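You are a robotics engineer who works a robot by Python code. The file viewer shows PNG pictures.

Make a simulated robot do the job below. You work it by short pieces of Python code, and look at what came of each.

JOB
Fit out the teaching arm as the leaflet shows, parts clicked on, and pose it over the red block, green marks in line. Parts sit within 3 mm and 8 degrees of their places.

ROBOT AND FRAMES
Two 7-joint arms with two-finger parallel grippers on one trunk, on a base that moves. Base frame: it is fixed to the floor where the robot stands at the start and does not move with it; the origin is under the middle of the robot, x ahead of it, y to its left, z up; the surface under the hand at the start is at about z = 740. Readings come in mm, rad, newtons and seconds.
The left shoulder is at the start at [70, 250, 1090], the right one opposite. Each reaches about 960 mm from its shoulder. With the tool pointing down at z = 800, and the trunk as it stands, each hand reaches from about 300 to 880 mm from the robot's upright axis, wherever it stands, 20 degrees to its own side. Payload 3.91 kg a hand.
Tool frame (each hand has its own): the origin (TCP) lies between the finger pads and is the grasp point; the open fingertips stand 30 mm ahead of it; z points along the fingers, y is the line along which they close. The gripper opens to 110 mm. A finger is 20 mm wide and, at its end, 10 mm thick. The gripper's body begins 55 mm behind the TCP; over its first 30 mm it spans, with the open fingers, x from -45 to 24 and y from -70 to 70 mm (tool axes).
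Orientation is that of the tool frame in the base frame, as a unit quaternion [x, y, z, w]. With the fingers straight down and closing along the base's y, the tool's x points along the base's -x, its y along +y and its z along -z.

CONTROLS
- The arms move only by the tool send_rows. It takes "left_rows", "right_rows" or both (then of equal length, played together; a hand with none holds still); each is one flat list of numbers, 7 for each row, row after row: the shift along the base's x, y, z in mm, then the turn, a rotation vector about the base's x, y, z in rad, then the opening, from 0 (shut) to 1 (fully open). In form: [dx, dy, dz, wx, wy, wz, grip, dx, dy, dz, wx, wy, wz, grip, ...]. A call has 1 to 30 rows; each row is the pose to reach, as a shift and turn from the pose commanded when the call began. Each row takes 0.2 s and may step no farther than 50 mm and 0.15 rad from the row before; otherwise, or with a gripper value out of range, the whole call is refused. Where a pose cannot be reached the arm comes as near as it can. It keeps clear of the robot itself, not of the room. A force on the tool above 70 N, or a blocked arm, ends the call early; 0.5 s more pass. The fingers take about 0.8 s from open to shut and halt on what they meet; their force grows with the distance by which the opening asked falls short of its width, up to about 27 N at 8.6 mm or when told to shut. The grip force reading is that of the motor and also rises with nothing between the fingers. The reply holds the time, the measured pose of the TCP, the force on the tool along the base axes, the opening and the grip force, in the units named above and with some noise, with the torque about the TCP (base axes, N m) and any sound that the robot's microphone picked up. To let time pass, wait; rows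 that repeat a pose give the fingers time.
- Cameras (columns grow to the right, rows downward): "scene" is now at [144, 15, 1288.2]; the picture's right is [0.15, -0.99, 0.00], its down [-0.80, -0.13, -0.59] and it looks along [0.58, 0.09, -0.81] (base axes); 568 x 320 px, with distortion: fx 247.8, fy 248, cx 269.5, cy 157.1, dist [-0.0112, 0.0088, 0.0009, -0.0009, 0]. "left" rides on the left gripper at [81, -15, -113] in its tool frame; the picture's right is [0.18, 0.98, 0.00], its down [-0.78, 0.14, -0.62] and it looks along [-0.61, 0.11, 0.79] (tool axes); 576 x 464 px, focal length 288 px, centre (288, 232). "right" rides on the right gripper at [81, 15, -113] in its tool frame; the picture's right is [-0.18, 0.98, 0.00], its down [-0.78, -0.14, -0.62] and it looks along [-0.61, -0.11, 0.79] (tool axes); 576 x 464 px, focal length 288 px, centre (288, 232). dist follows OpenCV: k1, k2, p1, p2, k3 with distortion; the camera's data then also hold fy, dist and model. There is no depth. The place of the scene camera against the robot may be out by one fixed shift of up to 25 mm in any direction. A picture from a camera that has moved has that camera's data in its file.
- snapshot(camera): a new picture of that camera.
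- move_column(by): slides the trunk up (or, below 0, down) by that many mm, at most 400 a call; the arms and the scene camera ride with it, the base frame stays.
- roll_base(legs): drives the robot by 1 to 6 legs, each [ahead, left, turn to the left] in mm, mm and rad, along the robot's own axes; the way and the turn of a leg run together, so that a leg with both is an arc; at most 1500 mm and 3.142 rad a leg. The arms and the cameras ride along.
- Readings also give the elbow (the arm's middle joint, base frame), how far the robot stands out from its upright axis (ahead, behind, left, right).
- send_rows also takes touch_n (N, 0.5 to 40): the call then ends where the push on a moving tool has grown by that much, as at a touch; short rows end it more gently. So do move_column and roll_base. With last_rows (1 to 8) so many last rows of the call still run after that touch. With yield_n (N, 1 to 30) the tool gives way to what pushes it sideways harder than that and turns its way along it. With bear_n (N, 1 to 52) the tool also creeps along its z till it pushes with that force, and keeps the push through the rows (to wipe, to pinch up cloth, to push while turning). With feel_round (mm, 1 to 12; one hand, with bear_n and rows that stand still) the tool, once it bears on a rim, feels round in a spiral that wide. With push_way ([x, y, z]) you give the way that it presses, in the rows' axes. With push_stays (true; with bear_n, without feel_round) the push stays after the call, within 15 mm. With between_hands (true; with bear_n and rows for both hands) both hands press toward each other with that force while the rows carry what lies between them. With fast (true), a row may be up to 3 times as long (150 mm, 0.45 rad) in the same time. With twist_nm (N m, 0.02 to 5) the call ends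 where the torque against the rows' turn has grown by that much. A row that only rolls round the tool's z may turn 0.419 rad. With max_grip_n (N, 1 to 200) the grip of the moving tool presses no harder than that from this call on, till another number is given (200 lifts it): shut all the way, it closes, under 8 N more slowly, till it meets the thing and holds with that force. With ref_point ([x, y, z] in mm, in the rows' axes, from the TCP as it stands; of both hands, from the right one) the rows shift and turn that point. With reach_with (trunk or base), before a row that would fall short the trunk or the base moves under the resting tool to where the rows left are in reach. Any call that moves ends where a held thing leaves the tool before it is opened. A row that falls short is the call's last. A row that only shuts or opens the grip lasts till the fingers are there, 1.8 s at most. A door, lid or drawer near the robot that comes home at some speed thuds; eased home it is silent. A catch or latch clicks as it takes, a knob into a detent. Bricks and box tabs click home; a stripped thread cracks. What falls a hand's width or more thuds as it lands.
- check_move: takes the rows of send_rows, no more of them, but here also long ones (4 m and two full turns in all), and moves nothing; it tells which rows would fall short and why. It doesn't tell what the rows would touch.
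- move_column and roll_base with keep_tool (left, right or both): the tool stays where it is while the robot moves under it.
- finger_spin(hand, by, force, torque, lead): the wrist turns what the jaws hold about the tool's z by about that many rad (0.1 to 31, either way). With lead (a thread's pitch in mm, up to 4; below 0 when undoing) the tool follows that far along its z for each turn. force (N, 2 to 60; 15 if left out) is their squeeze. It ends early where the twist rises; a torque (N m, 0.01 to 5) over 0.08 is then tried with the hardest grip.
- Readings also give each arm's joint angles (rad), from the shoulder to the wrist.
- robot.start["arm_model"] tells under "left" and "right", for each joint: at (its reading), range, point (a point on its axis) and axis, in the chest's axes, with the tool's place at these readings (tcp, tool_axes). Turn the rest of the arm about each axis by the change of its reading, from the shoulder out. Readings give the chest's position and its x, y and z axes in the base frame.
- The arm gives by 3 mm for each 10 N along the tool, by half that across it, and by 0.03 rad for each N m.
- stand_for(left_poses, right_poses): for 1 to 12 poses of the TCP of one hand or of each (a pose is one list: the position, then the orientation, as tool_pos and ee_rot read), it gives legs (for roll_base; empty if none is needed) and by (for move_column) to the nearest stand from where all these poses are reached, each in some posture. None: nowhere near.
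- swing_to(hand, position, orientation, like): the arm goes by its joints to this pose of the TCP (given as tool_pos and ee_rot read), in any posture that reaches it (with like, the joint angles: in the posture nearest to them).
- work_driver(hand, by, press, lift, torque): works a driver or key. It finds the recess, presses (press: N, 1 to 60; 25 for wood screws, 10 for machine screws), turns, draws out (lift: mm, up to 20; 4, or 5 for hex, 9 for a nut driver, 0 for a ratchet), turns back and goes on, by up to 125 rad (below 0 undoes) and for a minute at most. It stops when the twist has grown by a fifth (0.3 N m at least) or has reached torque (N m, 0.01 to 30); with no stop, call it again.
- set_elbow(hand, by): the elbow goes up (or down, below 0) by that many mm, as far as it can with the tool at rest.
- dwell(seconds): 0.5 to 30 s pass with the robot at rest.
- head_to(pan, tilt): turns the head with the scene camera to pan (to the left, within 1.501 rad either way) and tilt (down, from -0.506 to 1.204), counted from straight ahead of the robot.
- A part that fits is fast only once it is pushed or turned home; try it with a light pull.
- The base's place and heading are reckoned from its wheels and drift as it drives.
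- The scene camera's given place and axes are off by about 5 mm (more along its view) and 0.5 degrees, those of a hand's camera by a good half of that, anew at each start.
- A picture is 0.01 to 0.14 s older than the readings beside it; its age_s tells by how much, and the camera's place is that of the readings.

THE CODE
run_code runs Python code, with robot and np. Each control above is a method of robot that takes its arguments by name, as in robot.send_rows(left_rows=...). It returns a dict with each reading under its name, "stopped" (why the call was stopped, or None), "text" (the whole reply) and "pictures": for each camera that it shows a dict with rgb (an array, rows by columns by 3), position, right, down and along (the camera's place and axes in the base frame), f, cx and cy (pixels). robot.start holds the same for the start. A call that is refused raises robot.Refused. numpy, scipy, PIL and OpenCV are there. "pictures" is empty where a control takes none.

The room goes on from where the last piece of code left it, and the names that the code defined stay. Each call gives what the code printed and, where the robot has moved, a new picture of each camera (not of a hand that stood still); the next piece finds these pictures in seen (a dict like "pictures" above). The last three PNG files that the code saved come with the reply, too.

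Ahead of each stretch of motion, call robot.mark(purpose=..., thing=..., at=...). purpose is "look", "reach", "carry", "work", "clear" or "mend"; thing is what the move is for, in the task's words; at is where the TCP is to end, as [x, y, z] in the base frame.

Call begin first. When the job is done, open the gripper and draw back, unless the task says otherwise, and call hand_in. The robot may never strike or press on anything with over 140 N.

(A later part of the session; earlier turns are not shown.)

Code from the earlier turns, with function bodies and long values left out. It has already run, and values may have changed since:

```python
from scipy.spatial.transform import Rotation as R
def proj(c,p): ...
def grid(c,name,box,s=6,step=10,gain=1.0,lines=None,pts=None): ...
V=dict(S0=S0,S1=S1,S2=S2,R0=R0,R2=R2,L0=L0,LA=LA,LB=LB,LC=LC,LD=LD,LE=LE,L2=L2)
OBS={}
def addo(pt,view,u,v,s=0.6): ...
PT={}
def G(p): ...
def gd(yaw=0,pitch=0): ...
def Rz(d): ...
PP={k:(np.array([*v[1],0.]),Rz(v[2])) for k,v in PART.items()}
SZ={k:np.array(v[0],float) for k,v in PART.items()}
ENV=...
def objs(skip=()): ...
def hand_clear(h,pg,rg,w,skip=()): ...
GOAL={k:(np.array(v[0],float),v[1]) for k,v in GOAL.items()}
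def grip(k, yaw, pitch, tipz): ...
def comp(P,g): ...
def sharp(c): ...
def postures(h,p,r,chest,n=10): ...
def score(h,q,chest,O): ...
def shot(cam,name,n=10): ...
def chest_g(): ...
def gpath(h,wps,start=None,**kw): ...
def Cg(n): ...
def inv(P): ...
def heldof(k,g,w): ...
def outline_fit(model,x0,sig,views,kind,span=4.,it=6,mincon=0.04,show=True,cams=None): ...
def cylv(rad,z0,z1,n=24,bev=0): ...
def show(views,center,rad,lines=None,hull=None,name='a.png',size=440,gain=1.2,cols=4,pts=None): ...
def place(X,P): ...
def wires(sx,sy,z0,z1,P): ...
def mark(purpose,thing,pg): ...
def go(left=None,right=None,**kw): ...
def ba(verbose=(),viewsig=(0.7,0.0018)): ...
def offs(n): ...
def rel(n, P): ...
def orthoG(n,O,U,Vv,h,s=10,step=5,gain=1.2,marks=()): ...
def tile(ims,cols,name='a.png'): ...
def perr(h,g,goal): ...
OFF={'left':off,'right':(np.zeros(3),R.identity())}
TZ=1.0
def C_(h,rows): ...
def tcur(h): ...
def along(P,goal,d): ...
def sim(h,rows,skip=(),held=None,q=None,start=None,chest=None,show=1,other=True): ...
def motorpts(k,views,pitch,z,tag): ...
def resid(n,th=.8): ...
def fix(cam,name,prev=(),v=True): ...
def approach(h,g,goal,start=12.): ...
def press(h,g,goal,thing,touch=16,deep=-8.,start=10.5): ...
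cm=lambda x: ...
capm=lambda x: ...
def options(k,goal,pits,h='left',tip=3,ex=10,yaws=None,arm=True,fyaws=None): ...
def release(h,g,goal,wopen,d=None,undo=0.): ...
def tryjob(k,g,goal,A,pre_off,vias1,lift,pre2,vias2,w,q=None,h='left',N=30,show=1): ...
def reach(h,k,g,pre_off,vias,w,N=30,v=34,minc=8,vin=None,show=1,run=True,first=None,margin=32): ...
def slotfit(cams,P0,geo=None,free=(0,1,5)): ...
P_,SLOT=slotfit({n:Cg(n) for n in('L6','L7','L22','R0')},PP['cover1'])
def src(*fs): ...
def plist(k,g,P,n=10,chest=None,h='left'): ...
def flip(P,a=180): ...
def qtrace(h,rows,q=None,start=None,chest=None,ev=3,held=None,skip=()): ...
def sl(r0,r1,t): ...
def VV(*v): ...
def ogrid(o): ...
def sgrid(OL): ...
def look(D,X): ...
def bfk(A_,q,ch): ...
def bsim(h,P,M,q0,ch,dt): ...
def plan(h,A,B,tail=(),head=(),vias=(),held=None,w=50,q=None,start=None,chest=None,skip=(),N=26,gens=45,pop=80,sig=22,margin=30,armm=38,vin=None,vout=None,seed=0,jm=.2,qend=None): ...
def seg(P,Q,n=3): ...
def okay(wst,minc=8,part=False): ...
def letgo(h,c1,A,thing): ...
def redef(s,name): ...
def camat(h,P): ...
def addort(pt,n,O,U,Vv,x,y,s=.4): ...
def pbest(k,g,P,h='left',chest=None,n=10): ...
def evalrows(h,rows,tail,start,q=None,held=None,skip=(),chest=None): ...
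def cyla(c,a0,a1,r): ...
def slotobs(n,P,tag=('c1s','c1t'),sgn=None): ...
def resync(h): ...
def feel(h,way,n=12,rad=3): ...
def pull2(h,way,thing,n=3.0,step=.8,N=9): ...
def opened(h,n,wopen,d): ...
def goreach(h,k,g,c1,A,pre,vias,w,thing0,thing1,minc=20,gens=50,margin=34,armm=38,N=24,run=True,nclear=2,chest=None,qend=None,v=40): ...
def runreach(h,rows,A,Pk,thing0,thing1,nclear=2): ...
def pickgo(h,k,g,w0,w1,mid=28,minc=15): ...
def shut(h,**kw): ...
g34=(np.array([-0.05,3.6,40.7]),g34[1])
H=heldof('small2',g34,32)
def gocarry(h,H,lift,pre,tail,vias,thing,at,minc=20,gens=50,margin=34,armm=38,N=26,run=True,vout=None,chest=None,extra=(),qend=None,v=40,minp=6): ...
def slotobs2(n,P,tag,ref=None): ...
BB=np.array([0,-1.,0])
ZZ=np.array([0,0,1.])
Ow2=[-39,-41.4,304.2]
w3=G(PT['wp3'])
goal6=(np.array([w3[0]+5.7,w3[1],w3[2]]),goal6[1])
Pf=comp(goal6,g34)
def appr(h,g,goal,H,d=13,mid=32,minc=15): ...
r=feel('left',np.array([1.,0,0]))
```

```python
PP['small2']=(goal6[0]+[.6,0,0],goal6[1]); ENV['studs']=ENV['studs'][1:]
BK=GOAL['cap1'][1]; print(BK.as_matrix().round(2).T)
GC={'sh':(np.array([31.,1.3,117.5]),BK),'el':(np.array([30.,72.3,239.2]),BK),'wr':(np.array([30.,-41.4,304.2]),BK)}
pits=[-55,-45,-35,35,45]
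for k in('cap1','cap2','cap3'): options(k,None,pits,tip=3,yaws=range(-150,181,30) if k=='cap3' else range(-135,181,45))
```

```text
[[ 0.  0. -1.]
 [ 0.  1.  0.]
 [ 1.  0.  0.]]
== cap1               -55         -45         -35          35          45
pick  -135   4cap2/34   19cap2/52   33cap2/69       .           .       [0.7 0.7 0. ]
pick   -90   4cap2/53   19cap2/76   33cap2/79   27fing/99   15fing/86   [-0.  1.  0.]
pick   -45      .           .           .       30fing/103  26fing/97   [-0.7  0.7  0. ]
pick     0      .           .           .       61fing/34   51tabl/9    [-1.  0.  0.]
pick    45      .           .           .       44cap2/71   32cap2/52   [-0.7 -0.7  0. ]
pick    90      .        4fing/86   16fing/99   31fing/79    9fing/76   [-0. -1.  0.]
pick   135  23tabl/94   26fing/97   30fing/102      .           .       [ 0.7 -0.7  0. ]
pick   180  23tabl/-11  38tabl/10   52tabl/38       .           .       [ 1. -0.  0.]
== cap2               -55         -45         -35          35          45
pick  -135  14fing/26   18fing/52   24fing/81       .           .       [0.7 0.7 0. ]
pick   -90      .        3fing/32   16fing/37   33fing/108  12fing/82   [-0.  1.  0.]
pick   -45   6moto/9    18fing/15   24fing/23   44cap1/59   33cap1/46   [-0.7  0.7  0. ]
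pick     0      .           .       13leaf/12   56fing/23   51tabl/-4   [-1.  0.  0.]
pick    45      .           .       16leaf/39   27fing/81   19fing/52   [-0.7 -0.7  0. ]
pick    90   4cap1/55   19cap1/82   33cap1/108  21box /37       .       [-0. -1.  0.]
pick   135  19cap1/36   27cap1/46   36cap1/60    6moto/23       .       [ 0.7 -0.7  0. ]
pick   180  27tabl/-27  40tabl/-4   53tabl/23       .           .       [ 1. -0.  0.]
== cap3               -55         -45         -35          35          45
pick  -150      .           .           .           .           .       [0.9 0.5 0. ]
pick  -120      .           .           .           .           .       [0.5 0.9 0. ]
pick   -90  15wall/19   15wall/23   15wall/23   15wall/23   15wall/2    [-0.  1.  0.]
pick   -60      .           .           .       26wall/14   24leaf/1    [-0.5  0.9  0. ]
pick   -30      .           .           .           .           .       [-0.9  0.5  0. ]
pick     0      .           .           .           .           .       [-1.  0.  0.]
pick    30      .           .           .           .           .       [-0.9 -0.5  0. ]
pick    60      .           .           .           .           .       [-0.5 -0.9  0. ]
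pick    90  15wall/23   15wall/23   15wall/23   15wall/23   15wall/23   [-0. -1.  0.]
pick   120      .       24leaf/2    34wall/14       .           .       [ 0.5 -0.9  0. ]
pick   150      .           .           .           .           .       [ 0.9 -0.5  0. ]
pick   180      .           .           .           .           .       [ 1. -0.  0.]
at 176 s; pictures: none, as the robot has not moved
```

```python
ch=chest_g(); OA=objs(())
for nm,Gc in GC.items():
    print('==',nm)
    for pit in(-55,-45,-35,40):
        for yaw in range(-180,180,20):
            pose=comp(Gc,grip('cap1',yaw,pit,3)); a=hand_clear('left',*pose,48,())
            if a[0][0]<12 or a[1][0]<0: continue
            L=[(score('left',q,ch,OA),q) for q in postures('left',*pose,ch,8)]
            if not L: continue
            s,q=max(L,key=lambda x:x[0][0])
            if s[0]>15: print(pit,yaw,'z',pose[1].apply([0,0,1]).round(1),'hand',a[0],'arm %d'%s[0],s[1],q.round(1),sum(x[0][0]>20 for x in L))
```

```text
and (26.8, 'wall') arm 26 (26.0, 'wall') [ 0.8  0.5 -1.5  0.8  2.5 -1.2  0.2] 2
40 -20 z [-0.8 -0.2 -0.6] hand (26.8, 'wall') arm 26 (26.1, 'wall') [ 0.6  0.3 -0.6  0.8  1.4 -1.6  0.7] 6
40 0 z [-0.8  0.  -0.6] hand (26.8, 'wall') arm 26 (26.1, 'wall') [ 0.7  0.2 -0.6  0.7  1.2 -1.8  0.9] 7
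== el
-55 -180 z [-0.6  0.  -0.8] hand (37.0, 'studs') arm 67 (67.5, 'wall') [ 1.   0.8 -1.5  1.5  1.8 -1.3 -1.8] 7
-55 -160 z [-0.6  0.3 -0.8] hand (26.1, 'fore') arm 67 (67.5, 'wall') [ 1.4  0.5 -2.1  1.3  2.2 -1.3 -1.7] 5
-55 -140 z [-0.6  0.5 -0.6] hand (26.1, 'fore') arm 67 (67.5, 'wall') [ 1.3  0.4 -2.1  1.1  2.3 -1.6 -1.6] 4
-55 -120 z [-0.6  0.7 -0.4] hand (26.1, 'fore') arm 23 (67.5, 'wall') [ 1.3  0.1 -2.5  0.8  2.5 -1.9 -1.6] 1
-55 80 z [-0.6 -0.8  0.1] hand (32.1, 'leaflet') arm 21 (21.4, 'leaflet') [ 1.1  0.7 -2.4  1.2 -2.3 -1.4  1.7] 1
-55 100 z [-0.6 -0.8 -0.1] hand (12.9, 'leaflet') arm 15 (15.5, 'leaflet') [ 1.3  0.8 -2.5  1.4 -2.4 -1.   1.9] 0
-55 120 z [-0.6 -0.7 -0.4] hand (35.8, 'leaflet') arm 43 (43.7, 'leaflet') [ 0.4  0.9 -0.9  1.6  2.2 -0.9 -2.9] 5
-55 140 z [-0.6 -0.5 -0.6] hand (62.8, 'leaflet') arm 67 (67.5, 'wall') [ 1.1  1.  -1.8  1.6  2.4 -0.7 -2.7] 7
-55 160 z [-0.6 -0.3 -0.8] hand (54.5, 'studs') arm 67 (67.5, 'wall') [ 1.   0.9 -1.5  1.6  1.9 -1.  -2.1] 8
-45 -180 z [-0.7  0.  -0.7] hand (38.6, 'wall') arm 39 (39.3, 'wall') [ 1.4  0.7 -2.1  1.4  2.5 -1.1 -2.1] 7
-45 -160 z [-0.7  0.2 -0.7] hand (38.6, 'wall') arm 39 (39.3, 'wall') [ 1.4  0.5 -2.1  1.2  2.4 -1.4 -1.9] 5
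-45 -140 z [-0.7  0.5 -0.5] hand (38.6, 'wall') arm 39 (39.3, 'wall') [ 1.3  0.4 -2.1  1.   2.4 -1.7 -1.7] 4
-45 -120 z [-0.7  0.6 -0.4] hand (38.6, 'wall') arm 19 (39.3, 'wall') [ 1.3  0.2 -2.5  0.7  2.7 -1.9 -1.6] 0
-45 60 z [-0.7 -0.6  0.4] hand (38.6, 'wall') arm 16 (17.8, 'leaflet') [ 0.8  0.6 -1.8  0.9 -2.8 -1.7  1.8] 0
-45 80 z [-0.7 -0.7  0.1] hand (38.6, 'wall') arm 39 (39.3, 'wall') [ 1.   0.7 -2.1  1.1 -2.7 -1.4  1.9] 2
-45 100 z [-0.7 -0.7 -0.1] hand (38.6, 'wall') arm 33 (33.8, 'leaflet') [ 0.4  0.8 -0.9  1.3  2.6 -1.2  2.8] 2
-45 120 z [-0.7 -0.6 -0.4] hand (38.6, 'wall') arm 39 (39.3, 'wall') [ 0.6  0.9 -1.2  1.4  2.5 -1.  -3.1] 5
-45 140 z [-0.7 -0.5 -0.5] hand (38.6, 'wall') arm 39 (39.3, 'wall') [ 1.1  0.9 -1.8  1.5  2.6 -0.9 -2.8] 6
-45 160 z [-0.7 -0.2 -0.7] hand (38.6, 'wall') arm 39 (39.3, 'wall') [ 1.2  0.8 -1.8  1.5  2.3 -1.  -2.4] 7
-35 -180 z [-0.8  0.  -0.6] hand (18.3, 'wall') arm 16 (16.0, 'wall') [ 1.3  0.6 -2.1  1.2  2.6 -1.3 -2.3] 0
-35 -160 z [-0.8  0.2 -0.5] hand (18.3, 'wall') arm 16 (16.0, 'wall') [ 1.3  0.5 -2.1  1.1  2.6 -1.5 -2. ] 0
-35 -140 z [-0.8  0.4 -0.4] hand (18.3, 'wall') arm 16 (16.0, 'wall') [ 1.3  0.4 -2.1  0.9  2.6 -1.7 -1.7] 0
-35 80 z [-0.8 -0.6  0.1] hand (18.3, 'wall') arm 16 (16.0, 'wall') [ 0.5  0.7 -0.9  1.   2.6 -1.5  2.5] 0
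-35 100 z [-0.8 -0.6 -0.1] hand (18.3, 'wall') arm 16 (16.0, 'wall') [ 0.6  0.8 -1.2  1.2  2.7 -1.3  2.7] 0
-35 120 z [-0.8 -0.5 -0.3] hand (18.3, 'wall') arm 16 (16.0, 'wall') [ 0.8  0.9 -1.5  1.3  2.7 -1.2  3. ] 0
-35 140 z [-0.8 -0.4 -0.4] hand (18.3, 'wall') arm 16 (16.0, 'wall') [ 1.1  0.8 -1.8  1.3  2.7 -1.1 -2.9] 0
-35 160 z [-0.8 -0.2 -0.5] hand (18.3, 'wall') arm 16 (16.0, 'wall') [ 1.3  0.7 -2.1  1.3  2.7 -1.1 -2.6] 0
40 -60 z [-0.8 -0.6 -0.3] hand (27.8, 'wall') arm 27 (27.1, 'wall') [ 0.8  0.9 -1.5  1.4  2.7 -1.  -0.1] 5
40 -40 z [-0.8 -0.4 -0.5] hand (27.8, 'wall') arm 27 (27.0, 'wall') [ 1.1  0.9 -1.8  1.4  2.7 -1.   0.3] 6
40 -20 z [-0.8 -0.2 -0.6] hand (27.8, 'wall') arm 27 (27.1, 'wall') [ 1.   0.8 -1.5  1.4  2.2 -1.2  0.8] 7
40 0 z [-0.8  0.  -0.6] hand (27.8, 'wall') arm 27 (27.1, 'wall') [ 1.   0.7 -1.5  1.3  2.1 -1.4  1.2] 6
40 20 z [-0.8  0.2 -0.6] hand (27.8, 'wall') arm 27 (27.1, 'wall') [ 1.3  0.5 -2.1  1.2  2.5 -1.4  1.2] 5
40 40 z [-0.8  0.4 -0.5] hand (27.8, 'wall') arm 27 (27.1, 'wall') [ 1.3  0.4 -2.1  1.   2.5 -1.7  1.4] 4
40 60 z [-0.8  0.6 -0.3] hand (27.8, 'wall') arm 16 (27.1, 'wall') [ 1.3  0.2 -2.5  0.7  2.7 -1.9  1.5] 0
== wr
-55 -180 z [-0.6  0.  -0.8] hand (64.1, 'wall') arm 67 (67.5, 'wall') [ 1.5  0.5 -2.1  1.3  2.4 -1.1 -1.9] 6
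-55 -160 z [-0.6  0.3 -0.8] hand (64.1, 'wall') arm 67 (67.5, 'wall') [ 1.5  0.3 -2.1  1.1  2.4 -1.4 -1.7] 5
-55 -140 z [-0.6  0.5 -0.6] hand (64.1, 'wall') arm 38 (67.5, 'wall') [ 1.4  0.1 -2.1  0.7  2.4 -1.8 -1.6] 3
-55 40 z [-0.6 -0.5  0.6] hand (26.1, 'fore') arm 33 (38.3, 'leaflet') [ 0.9  0.4 -1.8  0.7 -2.5 -1.8  1.7] 2
-55 60 z [-0.6 -0.7  0.4] hand (26.1, 'fore') arm 57 (57.9, 'leaflet') [ 1.1  0.5 -2.1  1.  -2.3 -1.5  1.7] 2
-55 80 z [-0.6 -0.8  0.1] hand (26.1, 'fore') arm 67 (67.6, 'wall') [ 1.2  0.7 -2.1  1.3 -2.4 -1.1  1.9] 3
-55 100 z [-0.6 -0.8 -0.1] hand (26.1, 'fore') arm 65 (65.6, 'leaflet') [ 0.5  0.7 -0.9  1.4  2.5 -0.8  3. ] 5
-55 120 z [-0.6 -0.7 -0.4] hand (38.8, 'fore') arm 67 (67.5, 'wall') [ 0.8  0.8 -1.2  1.5  2.3 -0.7 -2.8] 5
-55 140 z [-0.6 -0.5 -0.6] hand (55.6, 'studs') arm 67 (67.5, 'wall') [ 1.1  0.8 -1.5  1.5  2.2 -0.8 -2.3] 6
-55 160 z [-0.6 -0.3 -0.8] hand (64.1, 'wall') arm 67 (67.5, 'wall') [ 1.1  0.7 -1.5  1.5  2.  -1.1 -1.9] 7
-45 -180 z [-0.7  0.  -0.7] hand (38.6, 'wall') arm 39 (39.3, 'wall') [ 1.5  0.5 -2.1  1.2  2.6 -1.2 -2.1] 5
-45 -160 z [-0.7  0.2 -0.7] hand (38.6, 'wall') arm 39 (39.3, 'wall') [ 1.4  0.3 -2.1  1.   2.6 -1.5 -1.8] 4
-45 -140 z [-0.7  0.5 -0.5] hand (38.6, 'wall') arm 27 (39.3, 'wall') [ 1.3  0.1 -2.1  0.6  2.5 -1.9 -1.7] 1
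-45 60 z [-0.7 -0.6  0.4] hand (38.6, 'wall') arm 29 (39.3, 'wall') [ 1.   0.5 -1.8  0.9 -2.7 -1.5  1.9] 1
-45 80 z [-0.7 -0.7  0.1] hand (38.6, 'wall') arm 39 (39.3, 'wall') [ 1.2  0.6 -2.1  1.2 -2.6 -1.3  2. ] 3
-45 100 z [-0.7 -0.7 -0.1] hand (38.6, 'wall') arm 39 (39.3, 'wall') [ 0.6  0.7 -0.9  1.3  2.4 -1.1  3.1] 5
-45 120 z [-0.7 -0.6 -0.4] hand (38.6, 'wall') arm 39 (39.3, 'wall') [ 1.   0.8 -1.5  1.4  2.7 -0.9 -3. ] 5
-45 140 z [-0.7 -0.5 -0.5] hand (38.6, 'wall') arm 39 (39.3, 'wall') [ 0.7  0.6 -0.9  1.4  1.9 -1.3 -2.3] 6
-45 160 z [-0.7 -0.2 -0.7] hand (38.6, 'wall') arm 39 (39.3, 'wall') [ 1.3  0.6 -1.8  1.3  2.4 -1.1 -2.2] 7
-35 -180 z [-0.8  0.  -0.6] hand (18.3, 'wall') arm 16 (16.0, 'wall') [ 1.4  0.4 -2.1  1.   2.8 -1.4 -2.2] 0
-35 -160 z [-0.8  0.2 -0.5] hand (18.3, 'wall') arm 16 (16.0, 'wall') [ 1.4  0.3 -2.1  0.8  2.7 -1.6 -1.9] 0
-35 -140 z [-0.8  0.4 -0.4] hand (18.3, 'wall') arm 15 (16.0, 'wall') [ 1.3  0.1 -2.1  0.5  2.7 -1.9 -1.7] 0
-35 60 z [-0.8 -0.5  0.3] hand (18.3, 'wall') arm 16 (16.0, 'wall') [ 0.6  0.4 -0.9  0.8  2.7 -1.7  2.3] 0
-35 80 z [-0.8 -0.6  0.1] hand (18.3, 'wall') arm 16 (16.0, 'wall') [ 1.2  0.5 -2.1  1.  -2.7 -1.4  2.1] 0
-35 100 z [-0.8 -0.6 -0.1] hand (18.3, 'wall') arm 16 (16.0, 'wall') [ 0.8  0.6 -1.2  1.2  2.7 -1.2  2.9] 0
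-35 120 z [-0.8 -0.5 -0.3] hand (18.3, 'wall') arm 16 (16.0, 'wall') [ 1.   0.7 -1.5  1.2  2.7 -1.1 -3.1] 0
-35 140 z [-0.8 -0.4 -0.4] hand (18.3, 'wall') arm 16 (16.0, 'wall') [ 1.2  0.7 -1.8  1.2  2.7 -1.1 -2.8] 0
-35 160 z [-0.8 -0.2 -0.5] hand (18.3, 'wall') arm 16 (16.0, 'wall') [ 1.3  0.6 -1.8  1.2  2.6 -1.2 -2.4] 0
40 -120 z [-0.8 -0.6  0.3] hand (27.8, 'wall') arm 21 (23.7, 'leaflet') [ 0.6  0.4 -0.9  0.9  2.8 -1.6 -0.9] 1
40 -100 z [-0.8 -0.6  0.1] hand (27.8, 'wall') arm 27 (27.1, 'wall') [ 0.6  0.6 -0.9  1.1  2.6 -1.3 -0.5] 2
40 -80 z [-0.8 -0.6 -0.1] hand (27.8, 'wall') arm 27 (27.1, 'wall') [ 0.8  0.7 -1.2  1.2  2.7 -1.1 -0.2] 4
40 -60 z [-0.8 -0.6 -0.3] hand (27.8, 'wall') arm 27 (27.1, 'wall') [ 1.   0.7 -1.5  1.3  2.7 -1.   0.1] 5
40 -40 z [-0.8 -0.4 -0.5] hand (27.8, 'wall') arm 27 (27.1, 'wall') [ 0.7  0.6 -0.9  1.3  2.  -1.3  0.8] 6
40 -20 z [-0.8 -0.2 -0.6] hand (27.8, 'wall') arm 27 (27.1, 'wall') [ 1.   0.6 -1.2  1.2  2.  -1.4  1. ] 5
40 0 z [-0.8  0.  -0.6] hand (27.8, 'wall') arm 27 (27.1, 'wall') [ 1.2  0.5 -1.5  1.1  2.2 -1.5  1.2] 5
40 20 z [-0.8  0.2 -0.6] hand (27.8, 'wall') arm 27 (27.1, 'wall') [ 1.4  0.3 -2.1  0.9  2.6 -1.6  1.3] 4
40 40 z [-0.8  0.4 -0.5] hand (27.8, 'wall') arm 21 (27.1, 'wall') [ 1.3  0.1 -2.1  0.6  2.6 -1.9  1.5] 1
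at 176 s; pictures: none, as the robot has not moved
```

```python
for yaw in(110,125,140,155,170,180,-170):
    pose=comp(GC['sh'],grip('cap2',yaw,-50,3)); print('sh',yaw,hand_clear('left',*pose,48,()),pbest('cap2',grip('cap2',yaw,-50,3),GC['sh']))
for k in('cap2','cap1'):
  for yaw in(100,115,130,145,160,175):
    pose=comp(PP[k],grip(k,yaw,-50,3)); print(k,yaw,hand_clear('left',*pose,52,(k,)),pbest(k,grip(k,yaw,-50,3),PP[k]))
for yaw in(90,100,110,-90,-80):
    k='cap3'; pose=comp(PP[k],grip(k,yaw,-50,3)); print(k,yaw,hand_clear('left',*pose,52,(k,)),pbest(k,grip(k,yaw,-50,3),PP[k]))
print([(k,PP[k][0].round(1)) for k in('cap1','cap2','cap3','fing1','fing2')]); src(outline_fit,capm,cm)
```

```text
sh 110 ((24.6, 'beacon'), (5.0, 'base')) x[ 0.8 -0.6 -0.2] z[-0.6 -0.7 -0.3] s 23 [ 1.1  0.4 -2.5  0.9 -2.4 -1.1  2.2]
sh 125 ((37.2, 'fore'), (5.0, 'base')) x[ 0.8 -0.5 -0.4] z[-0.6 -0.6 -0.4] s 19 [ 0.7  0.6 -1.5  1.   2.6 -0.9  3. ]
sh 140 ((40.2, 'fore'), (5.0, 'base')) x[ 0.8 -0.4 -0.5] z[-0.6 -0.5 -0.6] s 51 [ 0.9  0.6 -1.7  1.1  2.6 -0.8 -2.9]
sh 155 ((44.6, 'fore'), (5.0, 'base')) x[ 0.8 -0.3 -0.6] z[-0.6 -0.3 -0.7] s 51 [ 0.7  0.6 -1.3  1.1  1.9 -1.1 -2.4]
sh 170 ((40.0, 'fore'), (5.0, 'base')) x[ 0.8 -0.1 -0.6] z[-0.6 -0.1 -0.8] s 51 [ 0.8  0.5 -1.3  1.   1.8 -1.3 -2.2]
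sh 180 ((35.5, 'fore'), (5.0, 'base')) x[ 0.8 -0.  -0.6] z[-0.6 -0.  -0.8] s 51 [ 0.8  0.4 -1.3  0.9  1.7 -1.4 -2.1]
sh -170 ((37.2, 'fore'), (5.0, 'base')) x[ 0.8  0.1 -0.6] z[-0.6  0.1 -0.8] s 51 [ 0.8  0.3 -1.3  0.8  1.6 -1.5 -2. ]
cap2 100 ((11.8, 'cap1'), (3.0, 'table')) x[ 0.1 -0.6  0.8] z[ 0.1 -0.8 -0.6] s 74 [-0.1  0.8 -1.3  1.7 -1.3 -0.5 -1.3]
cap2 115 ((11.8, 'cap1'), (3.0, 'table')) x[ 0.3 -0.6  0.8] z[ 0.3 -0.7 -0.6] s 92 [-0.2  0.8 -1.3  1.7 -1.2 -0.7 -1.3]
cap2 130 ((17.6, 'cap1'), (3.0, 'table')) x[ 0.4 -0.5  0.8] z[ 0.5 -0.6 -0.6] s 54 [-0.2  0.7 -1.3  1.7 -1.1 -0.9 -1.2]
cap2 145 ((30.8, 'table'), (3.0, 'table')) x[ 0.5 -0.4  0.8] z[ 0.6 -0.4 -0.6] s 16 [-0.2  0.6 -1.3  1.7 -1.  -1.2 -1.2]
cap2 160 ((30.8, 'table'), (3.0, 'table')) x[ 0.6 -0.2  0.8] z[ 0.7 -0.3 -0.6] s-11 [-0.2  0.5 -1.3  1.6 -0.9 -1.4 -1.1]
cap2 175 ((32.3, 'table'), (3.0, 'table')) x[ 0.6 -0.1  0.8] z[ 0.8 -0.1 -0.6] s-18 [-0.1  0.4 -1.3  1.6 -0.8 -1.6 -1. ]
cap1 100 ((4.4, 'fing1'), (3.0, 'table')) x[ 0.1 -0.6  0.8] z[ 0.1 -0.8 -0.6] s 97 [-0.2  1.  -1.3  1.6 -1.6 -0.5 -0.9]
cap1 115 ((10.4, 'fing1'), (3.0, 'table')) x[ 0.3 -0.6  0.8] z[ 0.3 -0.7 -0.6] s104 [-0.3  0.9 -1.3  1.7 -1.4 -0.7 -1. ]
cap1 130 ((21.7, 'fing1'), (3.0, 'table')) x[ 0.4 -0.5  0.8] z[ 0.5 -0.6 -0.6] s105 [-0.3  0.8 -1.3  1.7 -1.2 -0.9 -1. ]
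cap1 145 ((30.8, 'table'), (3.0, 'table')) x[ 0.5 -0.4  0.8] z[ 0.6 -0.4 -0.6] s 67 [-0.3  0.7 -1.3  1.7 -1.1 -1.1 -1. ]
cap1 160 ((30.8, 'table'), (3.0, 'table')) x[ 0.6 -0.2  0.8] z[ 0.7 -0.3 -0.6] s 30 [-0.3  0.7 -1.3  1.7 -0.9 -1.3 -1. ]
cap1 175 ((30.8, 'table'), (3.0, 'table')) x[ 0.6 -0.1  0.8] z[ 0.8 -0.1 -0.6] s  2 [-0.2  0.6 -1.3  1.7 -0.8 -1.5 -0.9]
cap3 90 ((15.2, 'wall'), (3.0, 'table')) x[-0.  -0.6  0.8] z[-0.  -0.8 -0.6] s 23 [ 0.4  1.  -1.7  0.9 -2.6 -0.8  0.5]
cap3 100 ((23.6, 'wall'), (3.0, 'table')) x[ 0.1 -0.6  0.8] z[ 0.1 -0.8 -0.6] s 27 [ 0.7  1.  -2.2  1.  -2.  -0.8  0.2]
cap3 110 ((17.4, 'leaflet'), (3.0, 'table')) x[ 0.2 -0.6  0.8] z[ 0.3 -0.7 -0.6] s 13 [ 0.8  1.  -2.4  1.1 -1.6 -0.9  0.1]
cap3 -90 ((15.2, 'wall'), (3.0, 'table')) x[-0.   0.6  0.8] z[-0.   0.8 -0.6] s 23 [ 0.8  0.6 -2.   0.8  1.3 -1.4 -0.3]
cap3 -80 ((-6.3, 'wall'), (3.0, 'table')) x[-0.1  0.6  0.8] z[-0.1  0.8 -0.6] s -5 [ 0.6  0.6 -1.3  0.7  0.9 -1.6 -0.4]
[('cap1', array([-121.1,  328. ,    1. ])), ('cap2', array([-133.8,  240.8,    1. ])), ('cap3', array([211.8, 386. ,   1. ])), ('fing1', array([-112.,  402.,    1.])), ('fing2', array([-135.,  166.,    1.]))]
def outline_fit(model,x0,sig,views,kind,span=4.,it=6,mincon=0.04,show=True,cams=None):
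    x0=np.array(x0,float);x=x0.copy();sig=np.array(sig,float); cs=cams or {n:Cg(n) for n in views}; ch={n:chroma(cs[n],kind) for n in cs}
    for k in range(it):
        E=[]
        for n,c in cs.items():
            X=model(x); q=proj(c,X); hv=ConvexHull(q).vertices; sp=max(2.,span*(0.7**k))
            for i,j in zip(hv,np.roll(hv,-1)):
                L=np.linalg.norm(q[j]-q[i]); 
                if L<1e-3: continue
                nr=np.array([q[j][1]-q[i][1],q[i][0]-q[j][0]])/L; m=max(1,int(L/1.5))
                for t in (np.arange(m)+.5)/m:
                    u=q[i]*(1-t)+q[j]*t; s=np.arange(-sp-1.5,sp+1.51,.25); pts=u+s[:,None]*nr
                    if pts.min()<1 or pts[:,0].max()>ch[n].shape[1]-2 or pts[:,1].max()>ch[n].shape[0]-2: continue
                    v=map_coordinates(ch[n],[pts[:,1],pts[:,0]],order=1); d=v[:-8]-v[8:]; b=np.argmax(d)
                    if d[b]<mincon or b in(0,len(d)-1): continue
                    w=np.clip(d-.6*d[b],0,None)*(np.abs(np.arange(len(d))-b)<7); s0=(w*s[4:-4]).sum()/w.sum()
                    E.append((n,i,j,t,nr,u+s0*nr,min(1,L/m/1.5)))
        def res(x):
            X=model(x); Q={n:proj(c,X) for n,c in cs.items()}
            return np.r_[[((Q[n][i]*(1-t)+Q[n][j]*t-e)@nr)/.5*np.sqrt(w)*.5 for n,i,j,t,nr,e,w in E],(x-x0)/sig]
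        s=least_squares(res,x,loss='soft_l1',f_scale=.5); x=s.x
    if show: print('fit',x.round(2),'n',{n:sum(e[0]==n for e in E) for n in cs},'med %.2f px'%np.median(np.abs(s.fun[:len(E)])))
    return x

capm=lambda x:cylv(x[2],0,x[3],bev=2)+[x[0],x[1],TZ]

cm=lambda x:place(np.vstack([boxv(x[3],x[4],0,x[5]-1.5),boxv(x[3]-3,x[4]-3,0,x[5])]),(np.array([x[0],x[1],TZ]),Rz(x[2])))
at 176 s; pictures: none, as the robot has not moved
```

```python
c1,A=opened('left',[-1,0,0],46,52)
g41=grip('cap1',138,-50,3); Pk=comp(PP['cap1'],g41); pre=(Pk[0]+[-10,10,55],Pk[1])
c=camat('left',pre); print(proj(c,PP['cap1'][0]+[0,0,10]))
rows,q=goreach('left','cap1',g41,c1,A,pre,VV(((-170,150,220),sl(A[1],Pk[1],.55))),56,'second small motor','first blue cap',run=False)
H=heldof('cap1',g41,38)
for fy in(150,165):
    gs=grip('cap1',fy,-50,3); Gf=comp(comp(GC['sh'],gs),inv(g41)); Pf=comp(Gf,g41)
    L=(Pk[0]+[0,0,40],Pk[1]); pre2=along(Pf,Gf,22); v2=VV(((-40,200,200),gd(130,-25)),((90,150,220),sl(Pk[1],Pf[1],.6)),((100,40,190),sl(Pk[1],Pf[1],.9)))
    v2[0]=(v2[0][0],sl(Pk[1],Pf[1],.3))
    w2=plan('left',L,pre2,tail=seg(pre2,Pf,2),vias=v2,held=H,gens=60,margin=32,armm=34,N=28,q=q,start=(*Pk,0),vin=[0,0,1])
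    r2=gpath('left',[L]+w2,v=40,w=.135,start=(*Pk,0)); evalrows('left',r2,[along(Pf,Gf,1)],(*Pk,0),q=q,held=H)
qtrace('left',r2,q=q,start=(*Pk,0),held=H,ev=3)
```

```text
[285.95  207.363]
  plan: len 12181 hand 0 arm 0 joint 0 dq 624 min hand 24 arm 40 own 54 joint 0.30 [-0.05  0.81 -1.59  1.67 -1.03 -1.21 -0.94]
17 rows body 66.1 small1 @6 | fing 16.8 small1 @7 | arm 100.8 leaflet @8 | own 52  @10 | joint 0.31 6 @0 | ik -0.0  @0 
   q [-0.07  0.9  -1.61  1.86 -1.03 -1.29 -1.01] elbow [-27. 635. 435.]
5 rows body 27.2 fing1 @4 | fing 3.0 table @4 | arm 108.0 table @4 | own 86  @0 | joint 0.66 4 @0 | ik -0.1  @1 
   q [-0.04  0.81 -1.6   1.67 -1.03 -1.21 -0.94] elbow [-40. 613. 409.]
[[-82.0, -37.0, 304.0], [-134.0, -37.0, 304.0], [-126.0, -11.0, 285.0], [-113.0, 26.0, 258.0], [-103.0, 69.0, 229.0], [-103.0, 124.0, 198.0], [-112.0, 187.0, 166.0], [-125.0, 252.0, 134.0], [-138.0, 316.0, 103.0], [-144.0, 350.0, 86.0]]
  plan: len 10128 hand 0 arm 18 joint 0 dq 2292 min hand 22 arm 30 own 87 joint 0.43 [ 0.7   0.57 -1.22  1.07  1.96 -1.08 -2.52]
16 rows body 26.7 fore @12 | fing 14.4 table @0 | arm 29.8 wall @15 | own 87  @0 | joint 0.38 4 @5 | ik -0.0  @0 | part 11.4 table @0 
   q [ 0.72  0.56 -1.21  1.    1.98 -1.12 -2.57] elbow [ 79. 381. 440.]
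1 rows body 38.7 wall @0 | fing 6.0 base @0 | arm 40.3 wall @0 | own 208  @0 | joint 0.46 7 @0 | ik -0.0  @0 | part 3.0 base @0 
   q [ 0.7   0.57 -1.21  1.07  1.96 -1.08 -2.52] elbow [ 77. 390. 437.]
  plan: len 10427 hand 0 arm 18 joint 0 dq 2082 min hand 22 arm 30 own 87 joint 0.43 [ 0.74  0.5  -1.2   1.02  1.77 -1.25 -2.25]
16 rows body 27.1 fore @11 | fing 14.4 table @0 | arm 29.8 wall @15 | own 87  @0 | joint 0.38 4 @5 | ik -0.0  @0 | part 11.4 table @0 
   q [ 0.76  0.48 -1.19  0.94  1.78 -1.29 -2.3 ] elbow [ 76. 348. 442.]
1 rows body 38.7 wall @0 | fing 6.0 base @0 | arm 40.3 wall @0 | own 202  @0 | joint 0.72 7 @0 | ik -0.0  @0 | part 3.0 base @0 
   q [ 0.74  0.5  -1.2   1.01  1.77 -1.25 -2.25] elbow [ 75. 358. 438.]
0 [-113.  316.   97.] [ 0.5 -0.4 -0.8] [ 0.03  0.94 -1.54  1.98 -0.71 -1.19 -1.13] [ -0. 625. 448.] (119.1, 'table') (34.6, 'fing1')
3 [-50. 239. 152.] [ 0.2 -0.3 -0.9] [ 0.31  1.01 -1.41  2.13  0.08 -1.1  -1.4 ] [ 58. 590. 482.] (135.1, 'leaflet') (67.9, 'leaflet')
6 [ 16. 165. 203.] [-0.1 -0.2 -1. ] [ 0.59  1.01 -1.31  2.    0.9  -1.03 -1.71] [100. 548. 513.] (95.5, 'leaflet') (33.3, 'fore')
9 [ 73. 102. 201.] [-0.4 -0.2 -0.9] [ 0.7   0.88 -1.22  1.6   1.53 -1.08 -2.07] [110. 491. 496.] (83.2, 'wall') (27.1, 'fore')
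12 [ 84.  17. 143.] [-0.6 -0.2 -0.8] [ 0.75  0.54 -1.19  1.02  1.77 -1.26 -2.28] [ 82. 367. 446.] (33.0, 'wall') (28.9, 'fore')
15 [ 83.   6. 135.] [-0.6 -0.2 -0.7] [ 0.76  0.48 -1.19  0.94  1.78 -1.29 -2.3 ] [ 76. 348. 442.] (29.8, 'wall') (28.2, 'wall')
at 176 s; pictures: none, as the robot has not moved
```

```python
runreach('left',rows,A,Pk,'second small motor','first blue cap')
fix('left','L43')
x=outline_fit(capm,[*PP['cap1'][0][:2],19,19],[6,6,1,2],['L43'],'blue')
show(['L43'],[*x[:2],10],60,hull=[capm(x)],size=700); grid(sharp(Cg('L43')),'b.png',(0,0,576,464),2,50)
```

```text
left G [-109.8  -39.2  304.1] -cmd [ 2.  -0.3  1.1] drot [2. 0. 2.] F [-1.2 -0.4  0. ] T [ 0.03 -0.03 -0.01] grip 46.3 0.1 t 176.8 
   q [ 0.18  0.06 -1.16  1.61 -1.39 -1.68 -0.05] elb [-164.  357.  304.] chest [-448.3  277.6  697.7]
left G [-146.8  349.4   85.1] -cmd [-1.3  0.9  0.3] drot [-6.  2.  4.] F [-0.2 -0.6  0.5] T [-0.04 -0.01 -0.06] grip 56.4 0.1 t 181.3 
   q [-0.07  0.89 -1.61  1.86 -1.03 -1.3  -1.01] elb [-29. 636. 431.] chest [-448.5  279.4  697.6]
[(5, array([ 0.8, -1. ])), 9] kept 14 rms 0.18 L43 true [-147.2  351.    84.7] true-cmd [-1.8  2.4 -0.1] [-5.  1.  4.] true-reading [-0.4  1.5 -0.4] [ 1. -1.  0.]
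fit [-119.81  326.86   19.44    9.5 ] n {'L43': 98} med 0.10 px
at 181 s; pictures: scene, left, a.png, b.png
```

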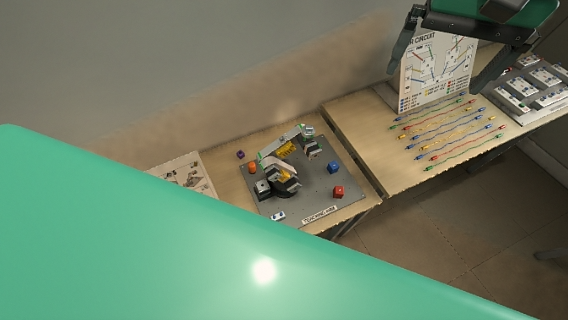

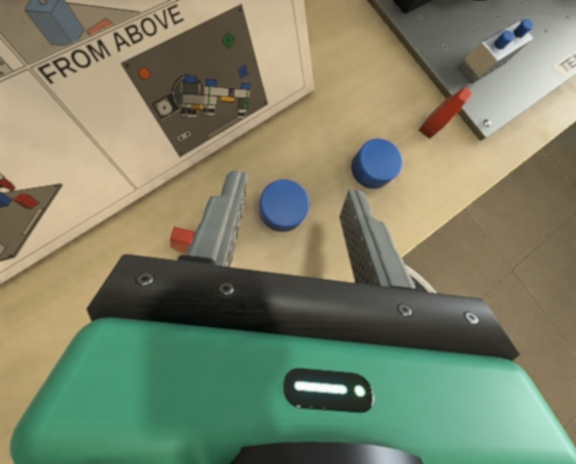

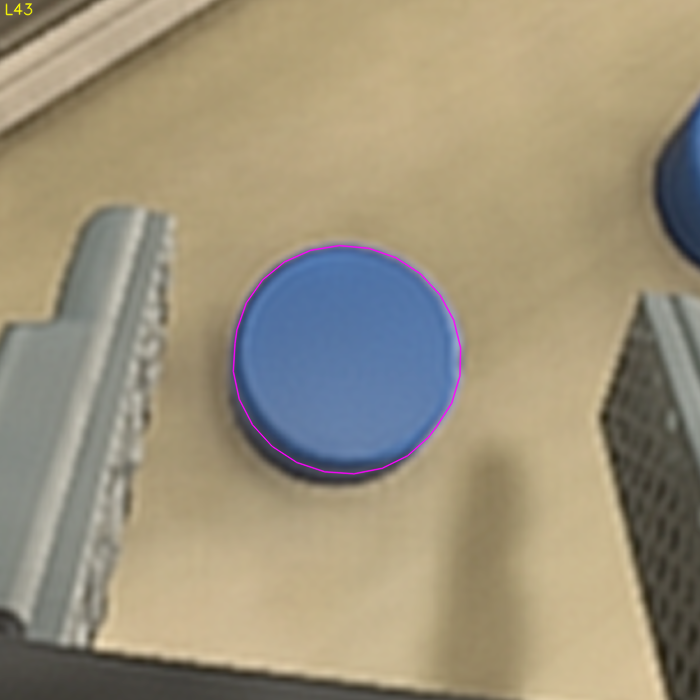

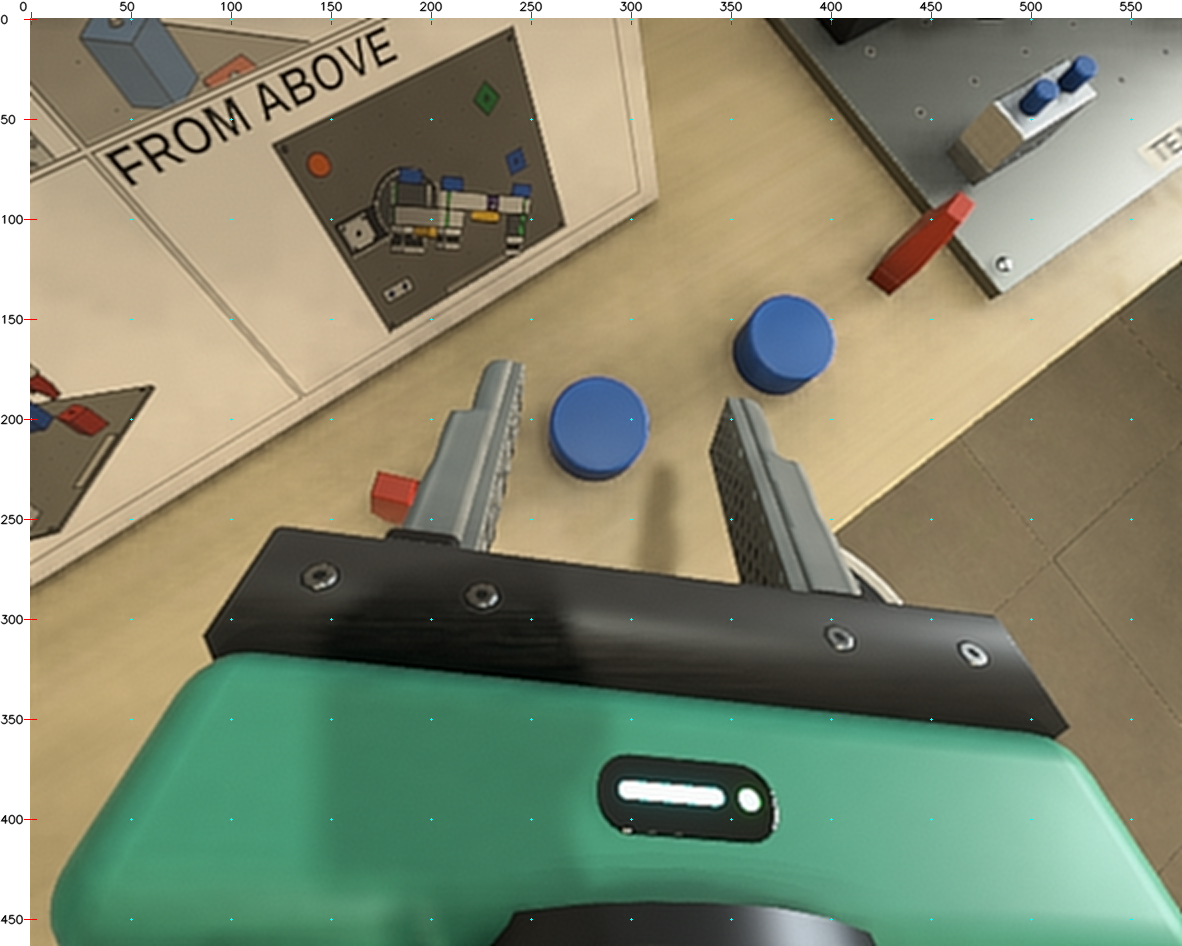

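```python
def seenin(X,rmax=700):
    out=[]
    for n in V:
        c=Cg(n); d=(np.array(X)-c['position'])@c['along']
        if d<30 or d>rmax: continue
        u,v=proj(c,X)
        if 0<u<c['rgb'].shape[1] and 0<v<(c['rgb'].shape[0] if c['cam']=='scene' else 262+max(0,(u-120)*.11)+(200 if u<60 or u>520 else 0)): out.append((n,int(d)))
    return out
for k in('fing1','fing2','white'): print(k,PP[k][0],np.degrees(PP[k][1].as_rotvec()[2]).round(0),SZ[k],seenin(PP[k][0]+[0,0,20]))
v=[n for n,d in seenin(PP['fing2'][0]+[0,0,20],420)][:12]
show(v,PP['fing2'][0]+[0,0,22],45,lines=wires(*SZ['fing2'][:2],0,SZ['fing2'][2],PP['fing2']),size=320,cols=4)
v=[n for n,d in seenin(PP['fing1'][0]+[0,0,20],520)][:12]
show(v,PP['fing1'][0]+[0,0,22],45,lines=wires(*SZ['fing1'][:2],0,SZ['fing1'][2],PP['fing1']),size=320,cols=4,name='b.png')
```

```text
fing1 [-112.  402.    1.] -50.0 [11. 20. 36.] [('S0', 592), ('S1', 453), ('L33', 407), ('L38', 271), ('L39', 225), ('L43', 197)]
fing2 [-135.  166.    1.] 15.0 [11. 20. 36.] [('S0', 516), ('S1', 479), ('S2', 669), ('L4', 166), ('L5', 122), ('L14', 182), ('L15', 159), ('L43', 249)]
white [-145.  605.    1.] -50.0 [24. 60. 34.] [('S0', 630), ('L0', 297), ('S3', 660), ('S4', 658), ('L38', 143), ('L39', 92)]
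at 181 s; pictures: a.png, b.png
```

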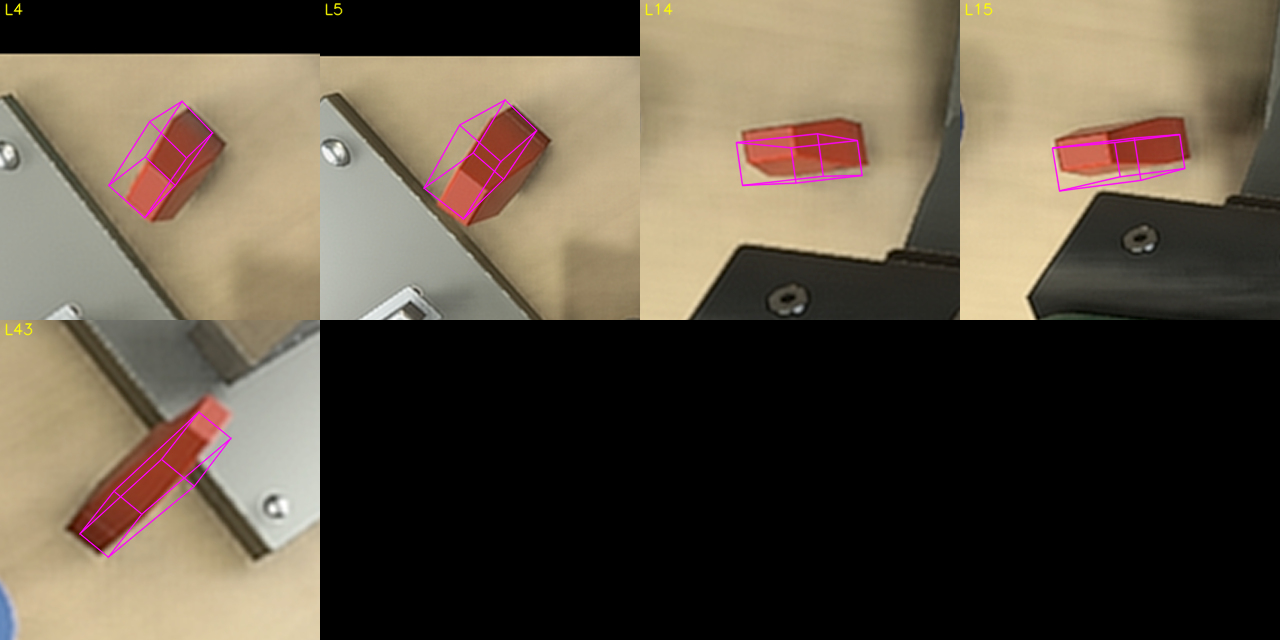

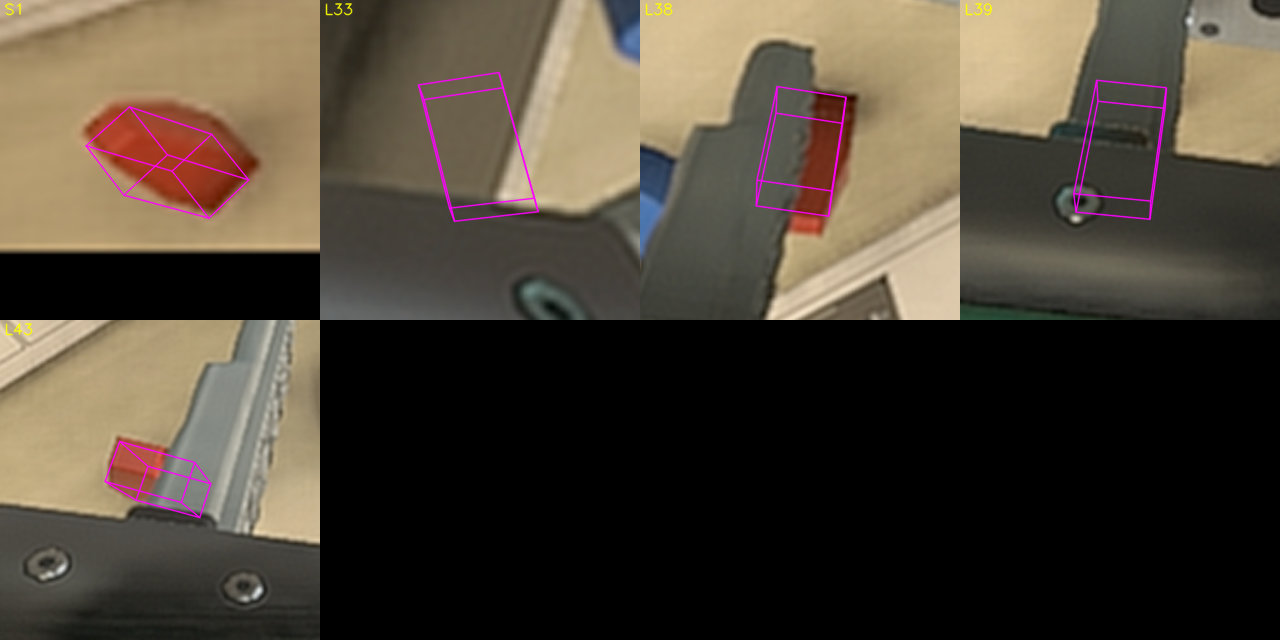

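```python
def fingv(t,w,h1,w2,h,o=0,t2=None,ox=0):
    t2=t if t2 is None else t2
    return np.array([[sx_*t/2,sy_*w/2,z] for sx_ in(-1,1) for sy_ in(-1,1) for z in(0,h1)]+[[sx_*t2/2+ox,sy_*w2/2+o,h] for sx_ in(-1,1) for sy_ in(-1,1)])
fm=lambda x:place(fingv(*x[3:]),(np.array([x[0],x[1],TZ]),Rz(x[2])))
vs=['L4','L5','L14','L15','L43']
xf=outline_fit(fm,[-130,168,15,11,24,18,12,42,0,11,0],[6,6,20,3,5,8,5,8,4,3,3],vs,'red',span=7,it=9)
show(vs,[*xf[:2],22],36,hull=[fm(xf)],size=420,cols=3,pts=list(fm(xf)[8:]))
x1=outline_fit(lambda x:fm(np.r_[x,xf[3:]]),[-108,404,-50],[6,6,20],['S1','S0'],'red',span=4,it=6)
show(['S1','S0','L38','L43'],[*x1[:2],22],36,hull=[fm(np.r_[x1,xf[3:]])],size=320,name='b.png',pts=list(fm(np.r_[x1,xf[3:]])[8:]))
```

```text
fit [-131.22  166.27   16.89   13.04   22.39   18.79   11.09   44.4    -0.22    7.34   -0.09] n {'L4': 95, 'L5': 143, 'L14': 91, 'L15': 100, 'L43': 91} med 0.22 px
fit [-109.03  401.87  -48.68] n {'S1': 39, 'S0': 24} med 0.08 px
at 181 s; pictures: a.png, b.png
```

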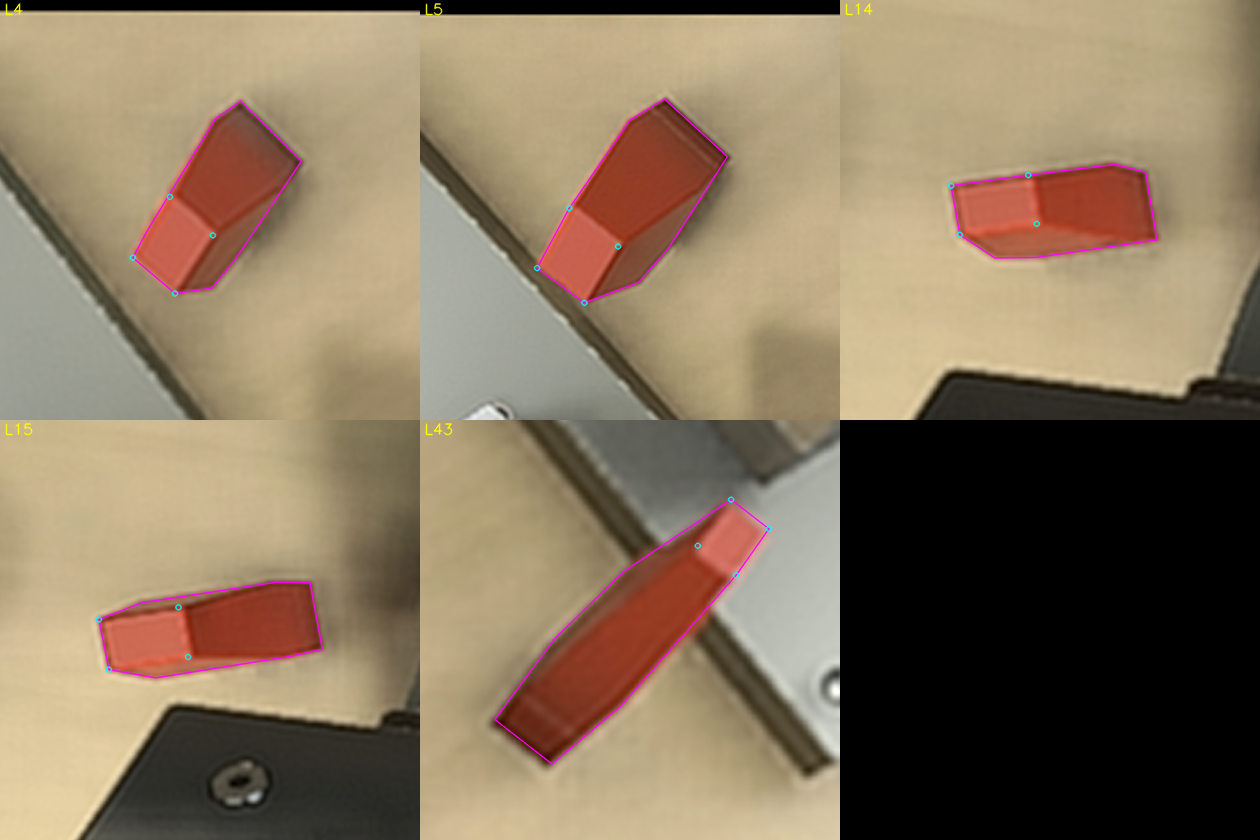

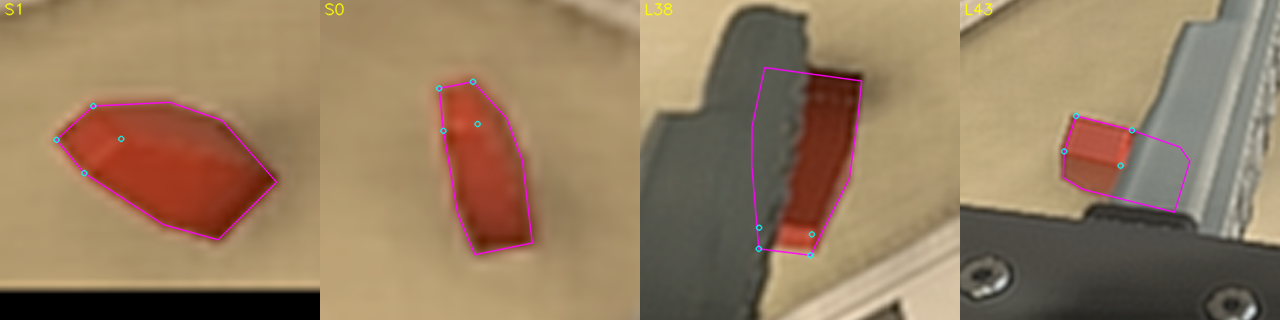

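```python
SZ['fing1']=SZ['fing2']=np.array([13,22.4,44.5]); PP['fing2']=(np.array([*xf[:2],TZ]),Rz(xf[2])); PP['fing1']=(np.array([*x1[:2],TZ]),Rz(x1[2]))
print(Rz(90).apply([1,0,0]))
def capfit(k,n,sig=(6,6)):
    x=outline_fit(lambda x:cylv(x[2],12,19,bev=2)+[x[0],x[1],TZ],[*PP[k][0][:2],19],[*sig,.6],[n],'blue'); return (np.array([*x[:2],TZ]),R.identity()),x
P,x=capfit('cap1','L43'); PP['cap1']=P; P2,x2=capfit('cap2','L43')
show(['L43'],[*x[:2],10],40,hull=[cylv(x[2],0,19,bev=2)+P[0]],size=500)
Pk=comp(P,g41); print(hand_clear('left',*Pk,50,('cap1',)))
if pickgo('left','cap1',g41,54,50,mid=24):
    shut('left'); fix('left','L44',prev=('L43',)); P,x=capfit('cap1','L44'); print(rel('L44',P)[0].round(1),g41[0].round(1))
    show(['L44'],[*x[:2],10],40,hull=[cylv(x[2],0,19,bev=2)+P[0]],size=500,name='b.png')
```

```text
[0. 1. 0.]
fit [-121.67  329.73   18.68] n {'L43': 96} med 0.10 px
fit [-134.12  242.02   18.18] n {'L43': 71} med 0.28 px
((24.1, 'fing1'), (3.0, 'table'))
5 rows body 24.1 fing1 @4 | fing 3.0 table @4 | arm 108.2 table @4 | own 84  @0 | joint 0.67 4 @0 | ik -0.1  @1 
   q [-0.04  0.81 -1.6   1.67 -1.03 -1.22 -0.94] elbow [-40. 615. 409.]
left G [-133.   341.7   32.3] -cmd [0.3 2.3 1.3] drot [-1. -0.  8.] F [0.9 0.4 0. ] T [ 0.02 -0.05 -0.02] grip 49.5 0.1 t 183.0 
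   q [-0.03  0.81 -1.61  1.68 -1.02 -1.23 -0.94] elb [-39. 614. 409.] chest [-448.2  280.3  698.2]
left G [-132.8  342.1   31.8] -cmd [0.5 2.7 0.8] drot [-2.  3.  6.] F [-0.2 -0.6  0.1] T [ 0.03  0.   -0.03] grip 36.3 27.1 t 184.1 
   q [-0.04  0.81 -1.61  1.68 -1.02 -1.22 -0.94] elb [-40. 614. 410.] chest [-448.3  280.1  698.2]
[(1, array([ 2.5, -1.3])), 5, 0] kept 6 rms 0.15 L44 true [-134.2  341.8   32.1] true-cmd [-0.9  2.4  1.1] [-1.  3.  8.] true-reading [-1.4 -0.3  0.3] [ 2. -1.  2.]
fit [-121.37  329.9    18.53] n {'L44': 124} med 0.35 px
[-12.8  11.9  31.1] [-13.4  12.1  29.9]
at 184 s; pictures: scene, left, a.png, b.png
```

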